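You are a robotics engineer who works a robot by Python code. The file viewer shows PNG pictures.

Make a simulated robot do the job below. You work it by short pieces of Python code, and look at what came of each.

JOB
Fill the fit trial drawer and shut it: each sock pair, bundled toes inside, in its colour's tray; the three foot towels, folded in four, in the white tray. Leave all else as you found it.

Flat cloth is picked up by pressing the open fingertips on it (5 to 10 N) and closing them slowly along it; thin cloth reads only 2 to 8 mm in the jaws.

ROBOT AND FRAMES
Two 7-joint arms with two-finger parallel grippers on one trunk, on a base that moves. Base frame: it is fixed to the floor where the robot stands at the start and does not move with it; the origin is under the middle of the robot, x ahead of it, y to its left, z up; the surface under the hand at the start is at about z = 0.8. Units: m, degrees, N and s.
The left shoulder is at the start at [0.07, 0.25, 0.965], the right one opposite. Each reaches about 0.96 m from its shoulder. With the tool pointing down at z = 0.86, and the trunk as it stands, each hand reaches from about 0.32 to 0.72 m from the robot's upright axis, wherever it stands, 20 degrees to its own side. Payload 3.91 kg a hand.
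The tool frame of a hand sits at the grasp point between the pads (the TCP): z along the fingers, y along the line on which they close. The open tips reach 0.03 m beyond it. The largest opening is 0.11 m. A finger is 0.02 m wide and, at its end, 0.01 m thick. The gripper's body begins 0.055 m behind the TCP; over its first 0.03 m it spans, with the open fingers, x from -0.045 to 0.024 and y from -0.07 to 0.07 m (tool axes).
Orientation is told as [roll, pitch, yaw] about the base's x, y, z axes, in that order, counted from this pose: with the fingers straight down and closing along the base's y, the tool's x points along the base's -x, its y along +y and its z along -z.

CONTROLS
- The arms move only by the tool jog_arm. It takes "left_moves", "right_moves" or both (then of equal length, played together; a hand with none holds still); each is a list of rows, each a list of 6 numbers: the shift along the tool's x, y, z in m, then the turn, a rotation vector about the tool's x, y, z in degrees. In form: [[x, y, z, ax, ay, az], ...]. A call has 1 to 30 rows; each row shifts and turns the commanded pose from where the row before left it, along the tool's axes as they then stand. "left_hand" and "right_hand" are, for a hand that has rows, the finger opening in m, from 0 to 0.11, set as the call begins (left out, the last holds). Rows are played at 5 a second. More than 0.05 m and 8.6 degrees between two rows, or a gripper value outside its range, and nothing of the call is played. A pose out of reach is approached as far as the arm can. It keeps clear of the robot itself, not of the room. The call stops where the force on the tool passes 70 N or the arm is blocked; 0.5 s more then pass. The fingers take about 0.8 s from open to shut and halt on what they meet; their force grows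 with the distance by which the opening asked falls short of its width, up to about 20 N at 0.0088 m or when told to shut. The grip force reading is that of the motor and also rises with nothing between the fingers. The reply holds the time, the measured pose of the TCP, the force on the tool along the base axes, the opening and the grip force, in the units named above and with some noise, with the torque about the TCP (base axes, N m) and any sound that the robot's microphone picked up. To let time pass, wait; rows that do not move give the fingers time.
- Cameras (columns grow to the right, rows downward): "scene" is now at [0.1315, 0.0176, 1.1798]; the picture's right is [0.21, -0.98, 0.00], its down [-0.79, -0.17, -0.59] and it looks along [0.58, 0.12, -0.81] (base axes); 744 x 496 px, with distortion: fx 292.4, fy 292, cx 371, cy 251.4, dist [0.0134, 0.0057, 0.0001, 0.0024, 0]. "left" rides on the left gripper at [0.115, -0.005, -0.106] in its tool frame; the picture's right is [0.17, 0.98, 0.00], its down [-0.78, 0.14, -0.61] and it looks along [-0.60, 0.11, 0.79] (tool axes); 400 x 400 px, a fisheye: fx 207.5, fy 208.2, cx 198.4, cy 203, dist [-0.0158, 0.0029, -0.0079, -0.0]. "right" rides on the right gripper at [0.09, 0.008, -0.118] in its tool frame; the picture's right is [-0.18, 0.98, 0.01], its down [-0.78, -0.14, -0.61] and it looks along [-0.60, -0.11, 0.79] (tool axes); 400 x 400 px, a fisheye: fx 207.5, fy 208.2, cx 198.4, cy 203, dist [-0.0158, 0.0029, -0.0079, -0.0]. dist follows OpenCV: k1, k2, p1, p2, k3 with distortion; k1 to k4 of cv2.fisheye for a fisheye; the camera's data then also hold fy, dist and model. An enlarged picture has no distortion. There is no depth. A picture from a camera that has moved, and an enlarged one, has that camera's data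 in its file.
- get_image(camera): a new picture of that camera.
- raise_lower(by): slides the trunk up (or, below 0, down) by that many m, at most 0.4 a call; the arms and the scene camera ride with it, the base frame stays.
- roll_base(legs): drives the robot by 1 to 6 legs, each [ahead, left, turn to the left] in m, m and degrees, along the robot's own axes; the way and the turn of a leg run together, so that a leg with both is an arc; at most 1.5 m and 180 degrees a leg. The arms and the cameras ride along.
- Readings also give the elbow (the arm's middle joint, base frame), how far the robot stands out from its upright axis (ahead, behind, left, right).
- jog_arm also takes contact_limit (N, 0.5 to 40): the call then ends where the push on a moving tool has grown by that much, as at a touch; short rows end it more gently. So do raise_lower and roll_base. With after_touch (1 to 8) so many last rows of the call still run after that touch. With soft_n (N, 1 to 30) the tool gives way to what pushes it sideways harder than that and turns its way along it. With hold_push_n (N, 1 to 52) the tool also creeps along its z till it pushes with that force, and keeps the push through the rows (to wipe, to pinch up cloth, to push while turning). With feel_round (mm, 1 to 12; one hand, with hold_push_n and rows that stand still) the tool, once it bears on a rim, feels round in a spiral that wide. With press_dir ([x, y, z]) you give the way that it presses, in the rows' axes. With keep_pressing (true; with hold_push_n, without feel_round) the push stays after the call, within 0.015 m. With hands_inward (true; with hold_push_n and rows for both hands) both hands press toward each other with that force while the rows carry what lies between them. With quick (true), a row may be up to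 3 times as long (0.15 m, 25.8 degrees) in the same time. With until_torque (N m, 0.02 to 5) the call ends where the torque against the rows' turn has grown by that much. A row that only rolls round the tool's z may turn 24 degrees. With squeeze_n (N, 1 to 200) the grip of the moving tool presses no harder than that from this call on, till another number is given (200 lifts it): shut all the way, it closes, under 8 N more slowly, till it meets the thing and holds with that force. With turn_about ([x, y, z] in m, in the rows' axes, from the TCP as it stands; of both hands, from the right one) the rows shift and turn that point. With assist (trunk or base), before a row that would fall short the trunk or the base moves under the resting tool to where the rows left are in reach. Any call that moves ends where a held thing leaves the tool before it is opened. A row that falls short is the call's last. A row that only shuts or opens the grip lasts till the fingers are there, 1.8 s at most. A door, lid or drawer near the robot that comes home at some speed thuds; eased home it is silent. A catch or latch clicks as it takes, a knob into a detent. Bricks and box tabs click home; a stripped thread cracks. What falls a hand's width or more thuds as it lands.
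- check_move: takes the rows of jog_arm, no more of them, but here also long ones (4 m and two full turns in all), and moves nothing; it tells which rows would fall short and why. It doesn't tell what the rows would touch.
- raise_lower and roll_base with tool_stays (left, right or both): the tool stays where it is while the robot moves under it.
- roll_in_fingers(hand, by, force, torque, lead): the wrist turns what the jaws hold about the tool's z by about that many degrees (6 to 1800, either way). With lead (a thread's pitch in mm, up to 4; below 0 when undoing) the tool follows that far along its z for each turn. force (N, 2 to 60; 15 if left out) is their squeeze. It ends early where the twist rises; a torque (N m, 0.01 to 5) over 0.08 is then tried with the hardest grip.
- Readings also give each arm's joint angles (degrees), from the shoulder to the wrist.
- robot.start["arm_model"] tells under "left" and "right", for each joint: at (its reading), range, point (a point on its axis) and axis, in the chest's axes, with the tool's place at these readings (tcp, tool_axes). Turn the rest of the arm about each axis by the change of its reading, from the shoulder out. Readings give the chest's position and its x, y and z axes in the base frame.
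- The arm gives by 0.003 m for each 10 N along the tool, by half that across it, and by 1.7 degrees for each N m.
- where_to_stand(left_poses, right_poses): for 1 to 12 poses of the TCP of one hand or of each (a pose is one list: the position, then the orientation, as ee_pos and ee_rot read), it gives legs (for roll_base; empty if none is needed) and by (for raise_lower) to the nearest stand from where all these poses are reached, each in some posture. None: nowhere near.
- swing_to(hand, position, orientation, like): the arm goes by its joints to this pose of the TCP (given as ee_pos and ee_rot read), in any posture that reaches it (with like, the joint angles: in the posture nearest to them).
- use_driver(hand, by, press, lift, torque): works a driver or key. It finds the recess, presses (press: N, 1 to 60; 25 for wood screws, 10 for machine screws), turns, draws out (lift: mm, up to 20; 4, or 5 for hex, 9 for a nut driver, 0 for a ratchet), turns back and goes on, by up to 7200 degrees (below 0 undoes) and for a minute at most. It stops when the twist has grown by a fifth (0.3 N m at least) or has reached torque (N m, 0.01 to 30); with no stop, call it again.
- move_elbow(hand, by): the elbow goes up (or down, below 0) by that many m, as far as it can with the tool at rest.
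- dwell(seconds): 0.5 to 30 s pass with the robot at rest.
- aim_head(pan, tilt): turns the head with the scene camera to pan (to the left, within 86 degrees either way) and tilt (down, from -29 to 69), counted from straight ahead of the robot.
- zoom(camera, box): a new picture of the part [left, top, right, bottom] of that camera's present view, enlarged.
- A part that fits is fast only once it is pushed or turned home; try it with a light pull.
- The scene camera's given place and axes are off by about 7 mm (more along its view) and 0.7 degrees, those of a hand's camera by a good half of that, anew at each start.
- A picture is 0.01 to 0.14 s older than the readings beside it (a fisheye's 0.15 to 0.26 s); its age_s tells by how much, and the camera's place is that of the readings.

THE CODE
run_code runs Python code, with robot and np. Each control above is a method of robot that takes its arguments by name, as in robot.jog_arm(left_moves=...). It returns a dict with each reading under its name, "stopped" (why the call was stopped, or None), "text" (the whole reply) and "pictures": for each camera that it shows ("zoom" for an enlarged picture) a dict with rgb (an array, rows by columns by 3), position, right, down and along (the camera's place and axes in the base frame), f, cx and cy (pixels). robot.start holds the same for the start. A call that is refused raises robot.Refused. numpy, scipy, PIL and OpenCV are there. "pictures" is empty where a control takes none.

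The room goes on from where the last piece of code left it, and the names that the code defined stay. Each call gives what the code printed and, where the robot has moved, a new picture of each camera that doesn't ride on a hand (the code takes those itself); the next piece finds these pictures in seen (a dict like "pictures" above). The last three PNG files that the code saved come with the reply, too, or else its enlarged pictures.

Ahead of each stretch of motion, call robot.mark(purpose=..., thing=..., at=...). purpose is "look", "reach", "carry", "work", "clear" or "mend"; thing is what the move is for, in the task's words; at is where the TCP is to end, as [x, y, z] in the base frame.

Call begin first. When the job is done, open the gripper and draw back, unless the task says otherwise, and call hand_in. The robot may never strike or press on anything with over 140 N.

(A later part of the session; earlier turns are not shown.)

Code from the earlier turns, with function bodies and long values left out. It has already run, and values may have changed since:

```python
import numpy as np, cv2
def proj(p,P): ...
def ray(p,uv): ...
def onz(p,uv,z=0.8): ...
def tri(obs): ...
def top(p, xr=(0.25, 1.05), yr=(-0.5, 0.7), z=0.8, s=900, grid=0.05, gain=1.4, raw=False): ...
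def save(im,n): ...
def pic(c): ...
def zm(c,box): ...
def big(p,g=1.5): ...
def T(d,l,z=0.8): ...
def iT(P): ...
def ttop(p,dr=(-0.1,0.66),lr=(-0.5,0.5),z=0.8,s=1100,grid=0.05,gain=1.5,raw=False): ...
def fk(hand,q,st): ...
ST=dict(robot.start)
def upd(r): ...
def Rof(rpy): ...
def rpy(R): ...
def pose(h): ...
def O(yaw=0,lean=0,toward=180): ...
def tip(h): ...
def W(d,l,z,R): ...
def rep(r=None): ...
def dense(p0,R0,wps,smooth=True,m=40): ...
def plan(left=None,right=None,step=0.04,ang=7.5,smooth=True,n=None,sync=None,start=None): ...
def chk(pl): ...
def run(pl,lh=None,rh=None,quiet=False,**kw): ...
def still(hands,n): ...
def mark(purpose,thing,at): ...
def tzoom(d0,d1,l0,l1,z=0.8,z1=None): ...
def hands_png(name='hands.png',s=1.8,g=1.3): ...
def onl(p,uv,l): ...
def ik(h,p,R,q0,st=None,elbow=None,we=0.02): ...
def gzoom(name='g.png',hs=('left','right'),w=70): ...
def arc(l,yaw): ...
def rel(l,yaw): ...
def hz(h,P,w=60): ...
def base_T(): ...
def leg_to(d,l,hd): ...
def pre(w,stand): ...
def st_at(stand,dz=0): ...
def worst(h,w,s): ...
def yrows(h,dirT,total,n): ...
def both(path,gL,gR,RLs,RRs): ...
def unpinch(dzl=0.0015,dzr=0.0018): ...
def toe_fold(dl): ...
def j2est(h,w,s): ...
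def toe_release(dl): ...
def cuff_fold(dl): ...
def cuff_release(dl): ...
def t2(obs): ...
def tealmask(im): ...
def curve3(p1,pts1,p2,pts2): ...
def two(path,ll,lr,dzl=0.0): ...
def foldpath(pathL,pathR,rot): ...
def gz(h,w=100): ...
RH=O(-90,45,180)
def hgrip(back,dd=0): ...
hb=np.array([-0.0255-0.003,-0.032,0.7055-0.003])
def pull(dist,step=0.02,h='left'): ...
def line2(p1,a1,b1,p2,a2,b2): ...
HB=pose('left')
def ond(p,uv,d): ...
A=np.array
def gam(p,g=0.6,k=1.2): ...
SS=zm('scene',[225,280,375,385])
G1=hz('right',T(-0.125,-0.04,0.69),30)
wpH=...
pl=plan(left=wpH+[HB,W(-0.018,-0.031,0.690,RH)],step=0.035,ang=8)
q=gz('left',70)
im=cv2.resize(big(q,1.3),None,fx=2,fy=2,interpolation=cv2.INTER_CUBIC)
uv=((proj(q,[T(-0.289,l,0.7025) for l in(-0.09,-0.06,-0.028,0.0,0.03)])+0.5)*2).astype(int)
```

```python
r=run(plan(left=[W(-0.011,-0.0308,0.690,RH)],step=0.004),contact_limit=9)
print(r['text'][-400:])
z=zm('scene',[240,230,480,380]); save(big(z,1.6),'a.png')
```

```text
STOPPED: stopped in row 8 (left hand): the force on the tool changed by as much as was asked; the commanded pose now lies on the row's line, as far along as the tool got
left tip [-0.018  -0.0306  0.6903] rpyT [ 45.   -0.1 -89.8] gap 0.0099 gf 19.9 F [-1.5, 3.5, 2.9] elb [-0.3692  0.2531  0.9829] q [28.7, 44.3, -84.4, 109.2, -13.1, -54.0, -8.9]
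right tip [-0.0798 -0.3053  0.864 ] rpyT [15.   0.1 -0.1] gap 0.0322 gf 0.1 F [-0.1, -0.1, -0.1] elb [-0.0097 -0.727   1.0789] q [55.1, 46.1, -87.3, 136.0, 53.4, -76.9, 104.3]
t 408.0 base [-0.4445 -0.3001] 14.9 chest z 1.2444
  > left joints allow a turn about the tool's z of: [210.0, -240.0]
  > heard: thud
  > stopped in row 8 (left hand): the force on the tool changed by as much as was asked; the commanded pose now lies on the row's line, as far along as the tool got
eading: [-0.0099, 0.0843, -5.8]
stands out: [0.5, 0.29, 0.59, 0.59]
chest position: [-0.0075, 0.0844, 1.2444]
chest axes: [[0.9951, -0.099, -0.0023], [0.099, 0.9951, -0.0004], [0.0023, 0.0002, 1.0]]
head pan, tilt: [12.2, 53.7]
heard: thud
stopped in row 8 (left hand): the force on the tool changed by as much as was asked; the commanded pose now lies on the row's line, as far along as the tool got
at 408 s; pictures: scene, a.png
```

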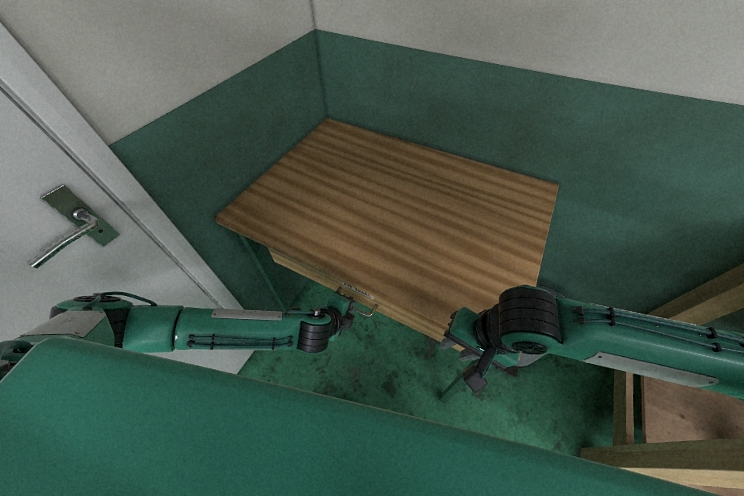

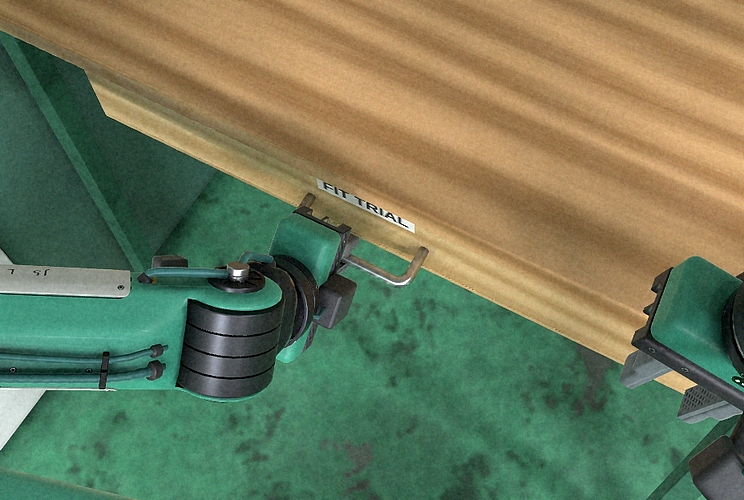

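```python
wl=[W(-0.046,-0.031,0.718,RH),W(-0.09,-0.025,0.765,RH)]
wl2=[W(-0.16,0.0,0.83,O(-90,35,180))]
mark('clear','fit trial drawer',wl2[-1][0])
pl=plan(left=wl+wl2,right=[W(-0.14,-0.345,0.91,O(0,15,270))],step=0.03,sync=False)
for k in pl: pl[k]=[[0.]*6]*2+pl[k]
if chk(pl):
    r=run(pl,lh=0.04,rh=0.08)
    z=zm('scene',[200,215,530,435]); save(big(z,1.7),'a.png')
    hands_png()
```

```text
check 10 rows: right hand would fall short: row 7, 8, 9, 10 (row 7: joint 4 at its end (1 is at the shoulder); short by 0.005 m and 0.0 degrees; the last pose is in reach with the trunk moved by 0.1 m; with assist the robot looks for a place from which the rows are in reach)
at 408 s; pictures: scene
```

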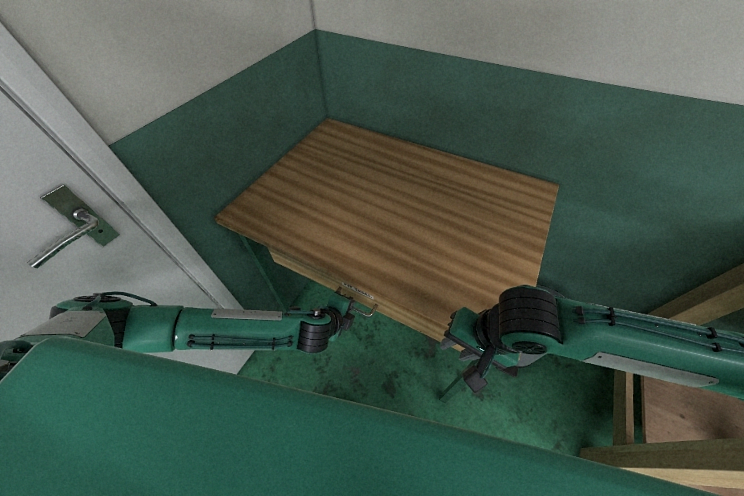

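```python
pl=plan(left=wl+[W(-0.15,-0.01,0.81,O(-90,38,180))],step=0.03)
pl['left_moves']=[[0.]*6]*2+pl['left_moves']
if chk(pl):
    mark('clear','fit trial drawer',W(-0.15,-0.01,0.81,O(-90,38,180))[0])
    r=run(pl,lh=0.04)
    z=zm('scene',[200,215,530,435]); save(big(z,1.7),'a.png')
    hands_png()
    z=hz('left',T(-0.0285,-0.03,0.7025),70); im=cv2.resize(big(z,1.3),None,fx=2,fy=2,interpolation=cv2.INTER_CUBIC)
    uv=((proj(z,[T(-0.0285,l,0.7025) for l in(-0.09,-0.06,-0.03,0.0,0.03)])+0.5)*2).astype(int)
    for p_ in uv: cv2.circle(im,tuple(p_),4,(255,0,0),-1)
    save(im,'g.png')
```

```text
check 10 rows: every row is in reach
left tip [-0.1503 -0.0102  0.8088] rpyT [ 38.2   0.1 -90.7] gap 0.0397 gf 0.1 F [0.1, 0.2, -0.2] elb [-0.4409  0.3177  1.0662] q [27.4, 62.5, -86.2, 139.5, -6.7, -67.2, -12.8]
right tip [-0.0796 -0.3052  0.8637] rpyT [15.   0.1 -0.1] gap 0.0322 gf 0.0 F [0.0, 0.1, -0.4] elb [-0.0099 -0.7262  1.0789] q [55.1, 46.1, -87.3, 135.9, 53.4, -76.9, 104.3]
t 411.1 base [-0.4446 -0.3001] 14.9 chest z 1.2445
  > left joints allow a turn about the tool's z of: [190.0, -280.0]
at 411 s; pictures: scene, a.png, hands.png, g.png
```

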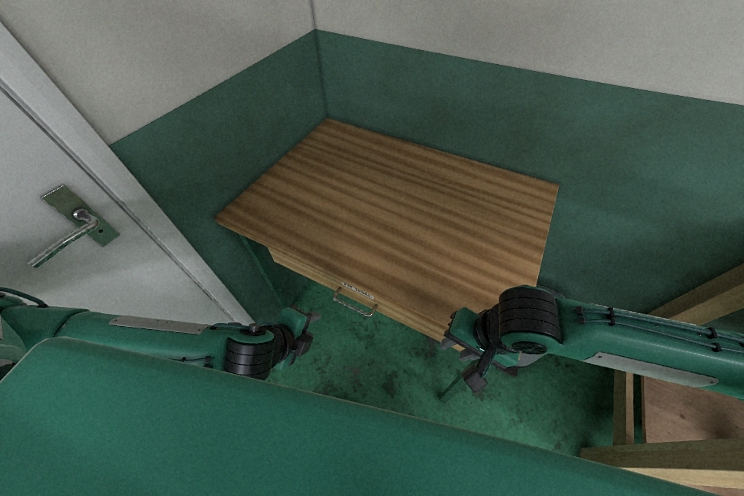

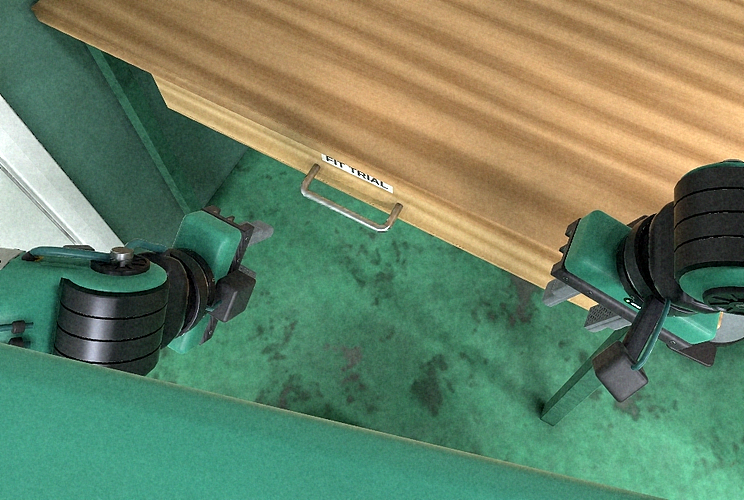

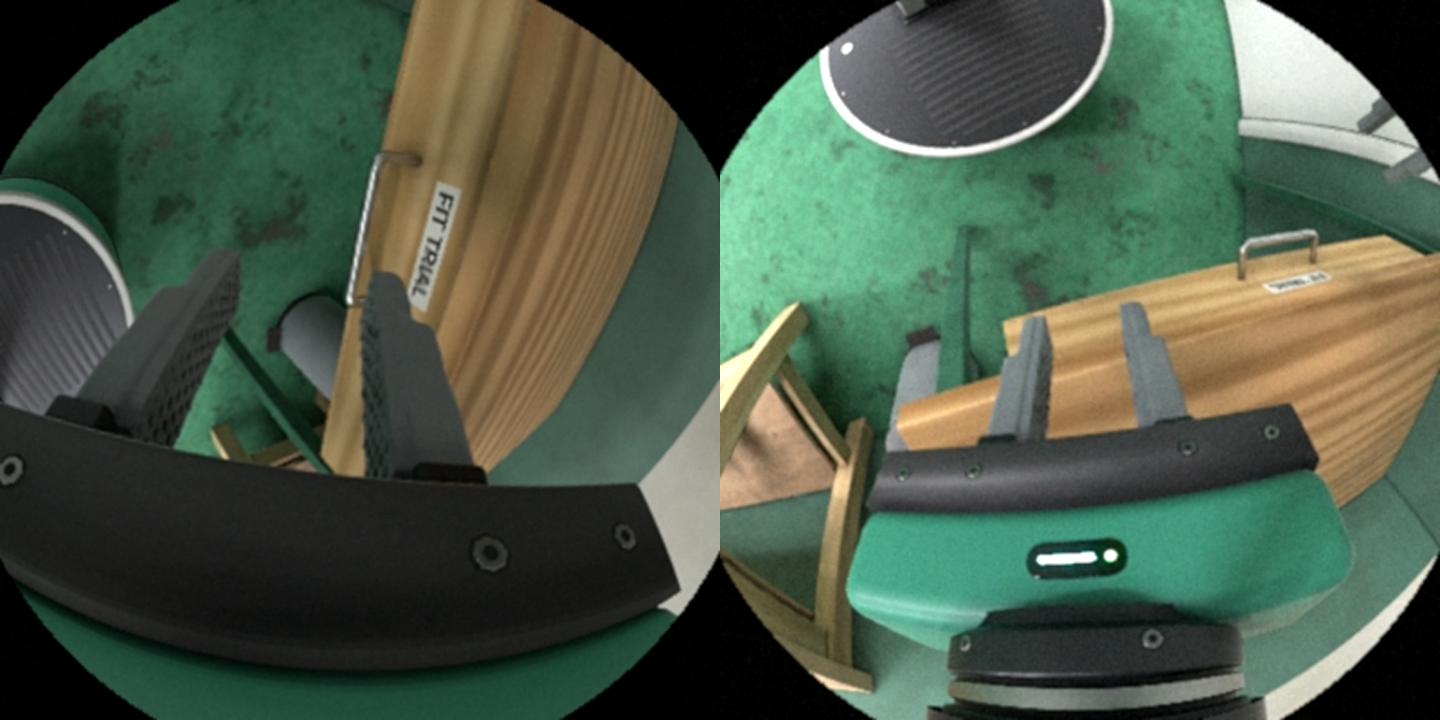

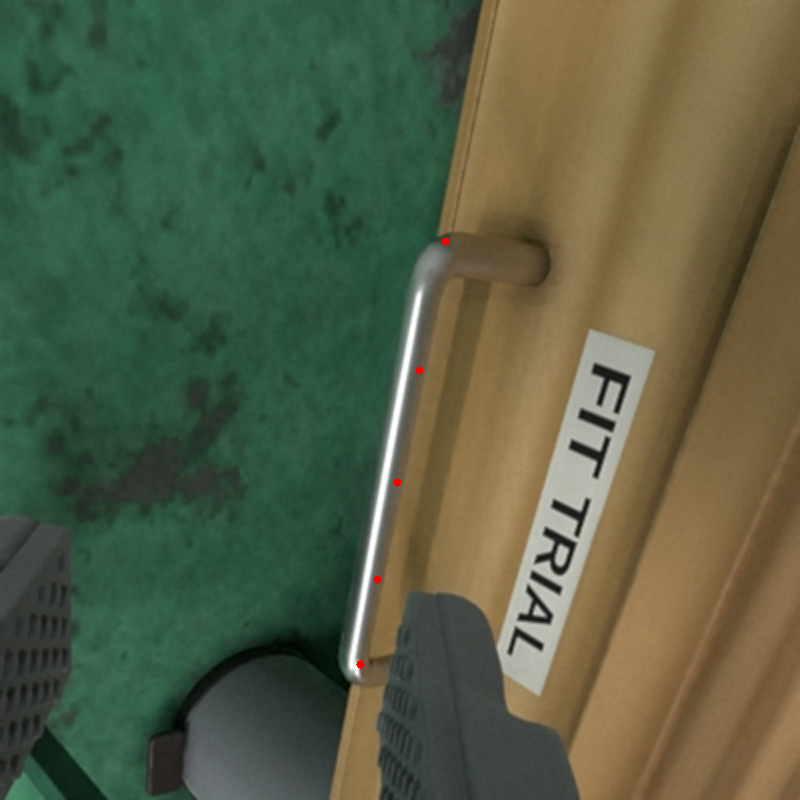

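Request:
hand_in()

```text
Handed in.
```

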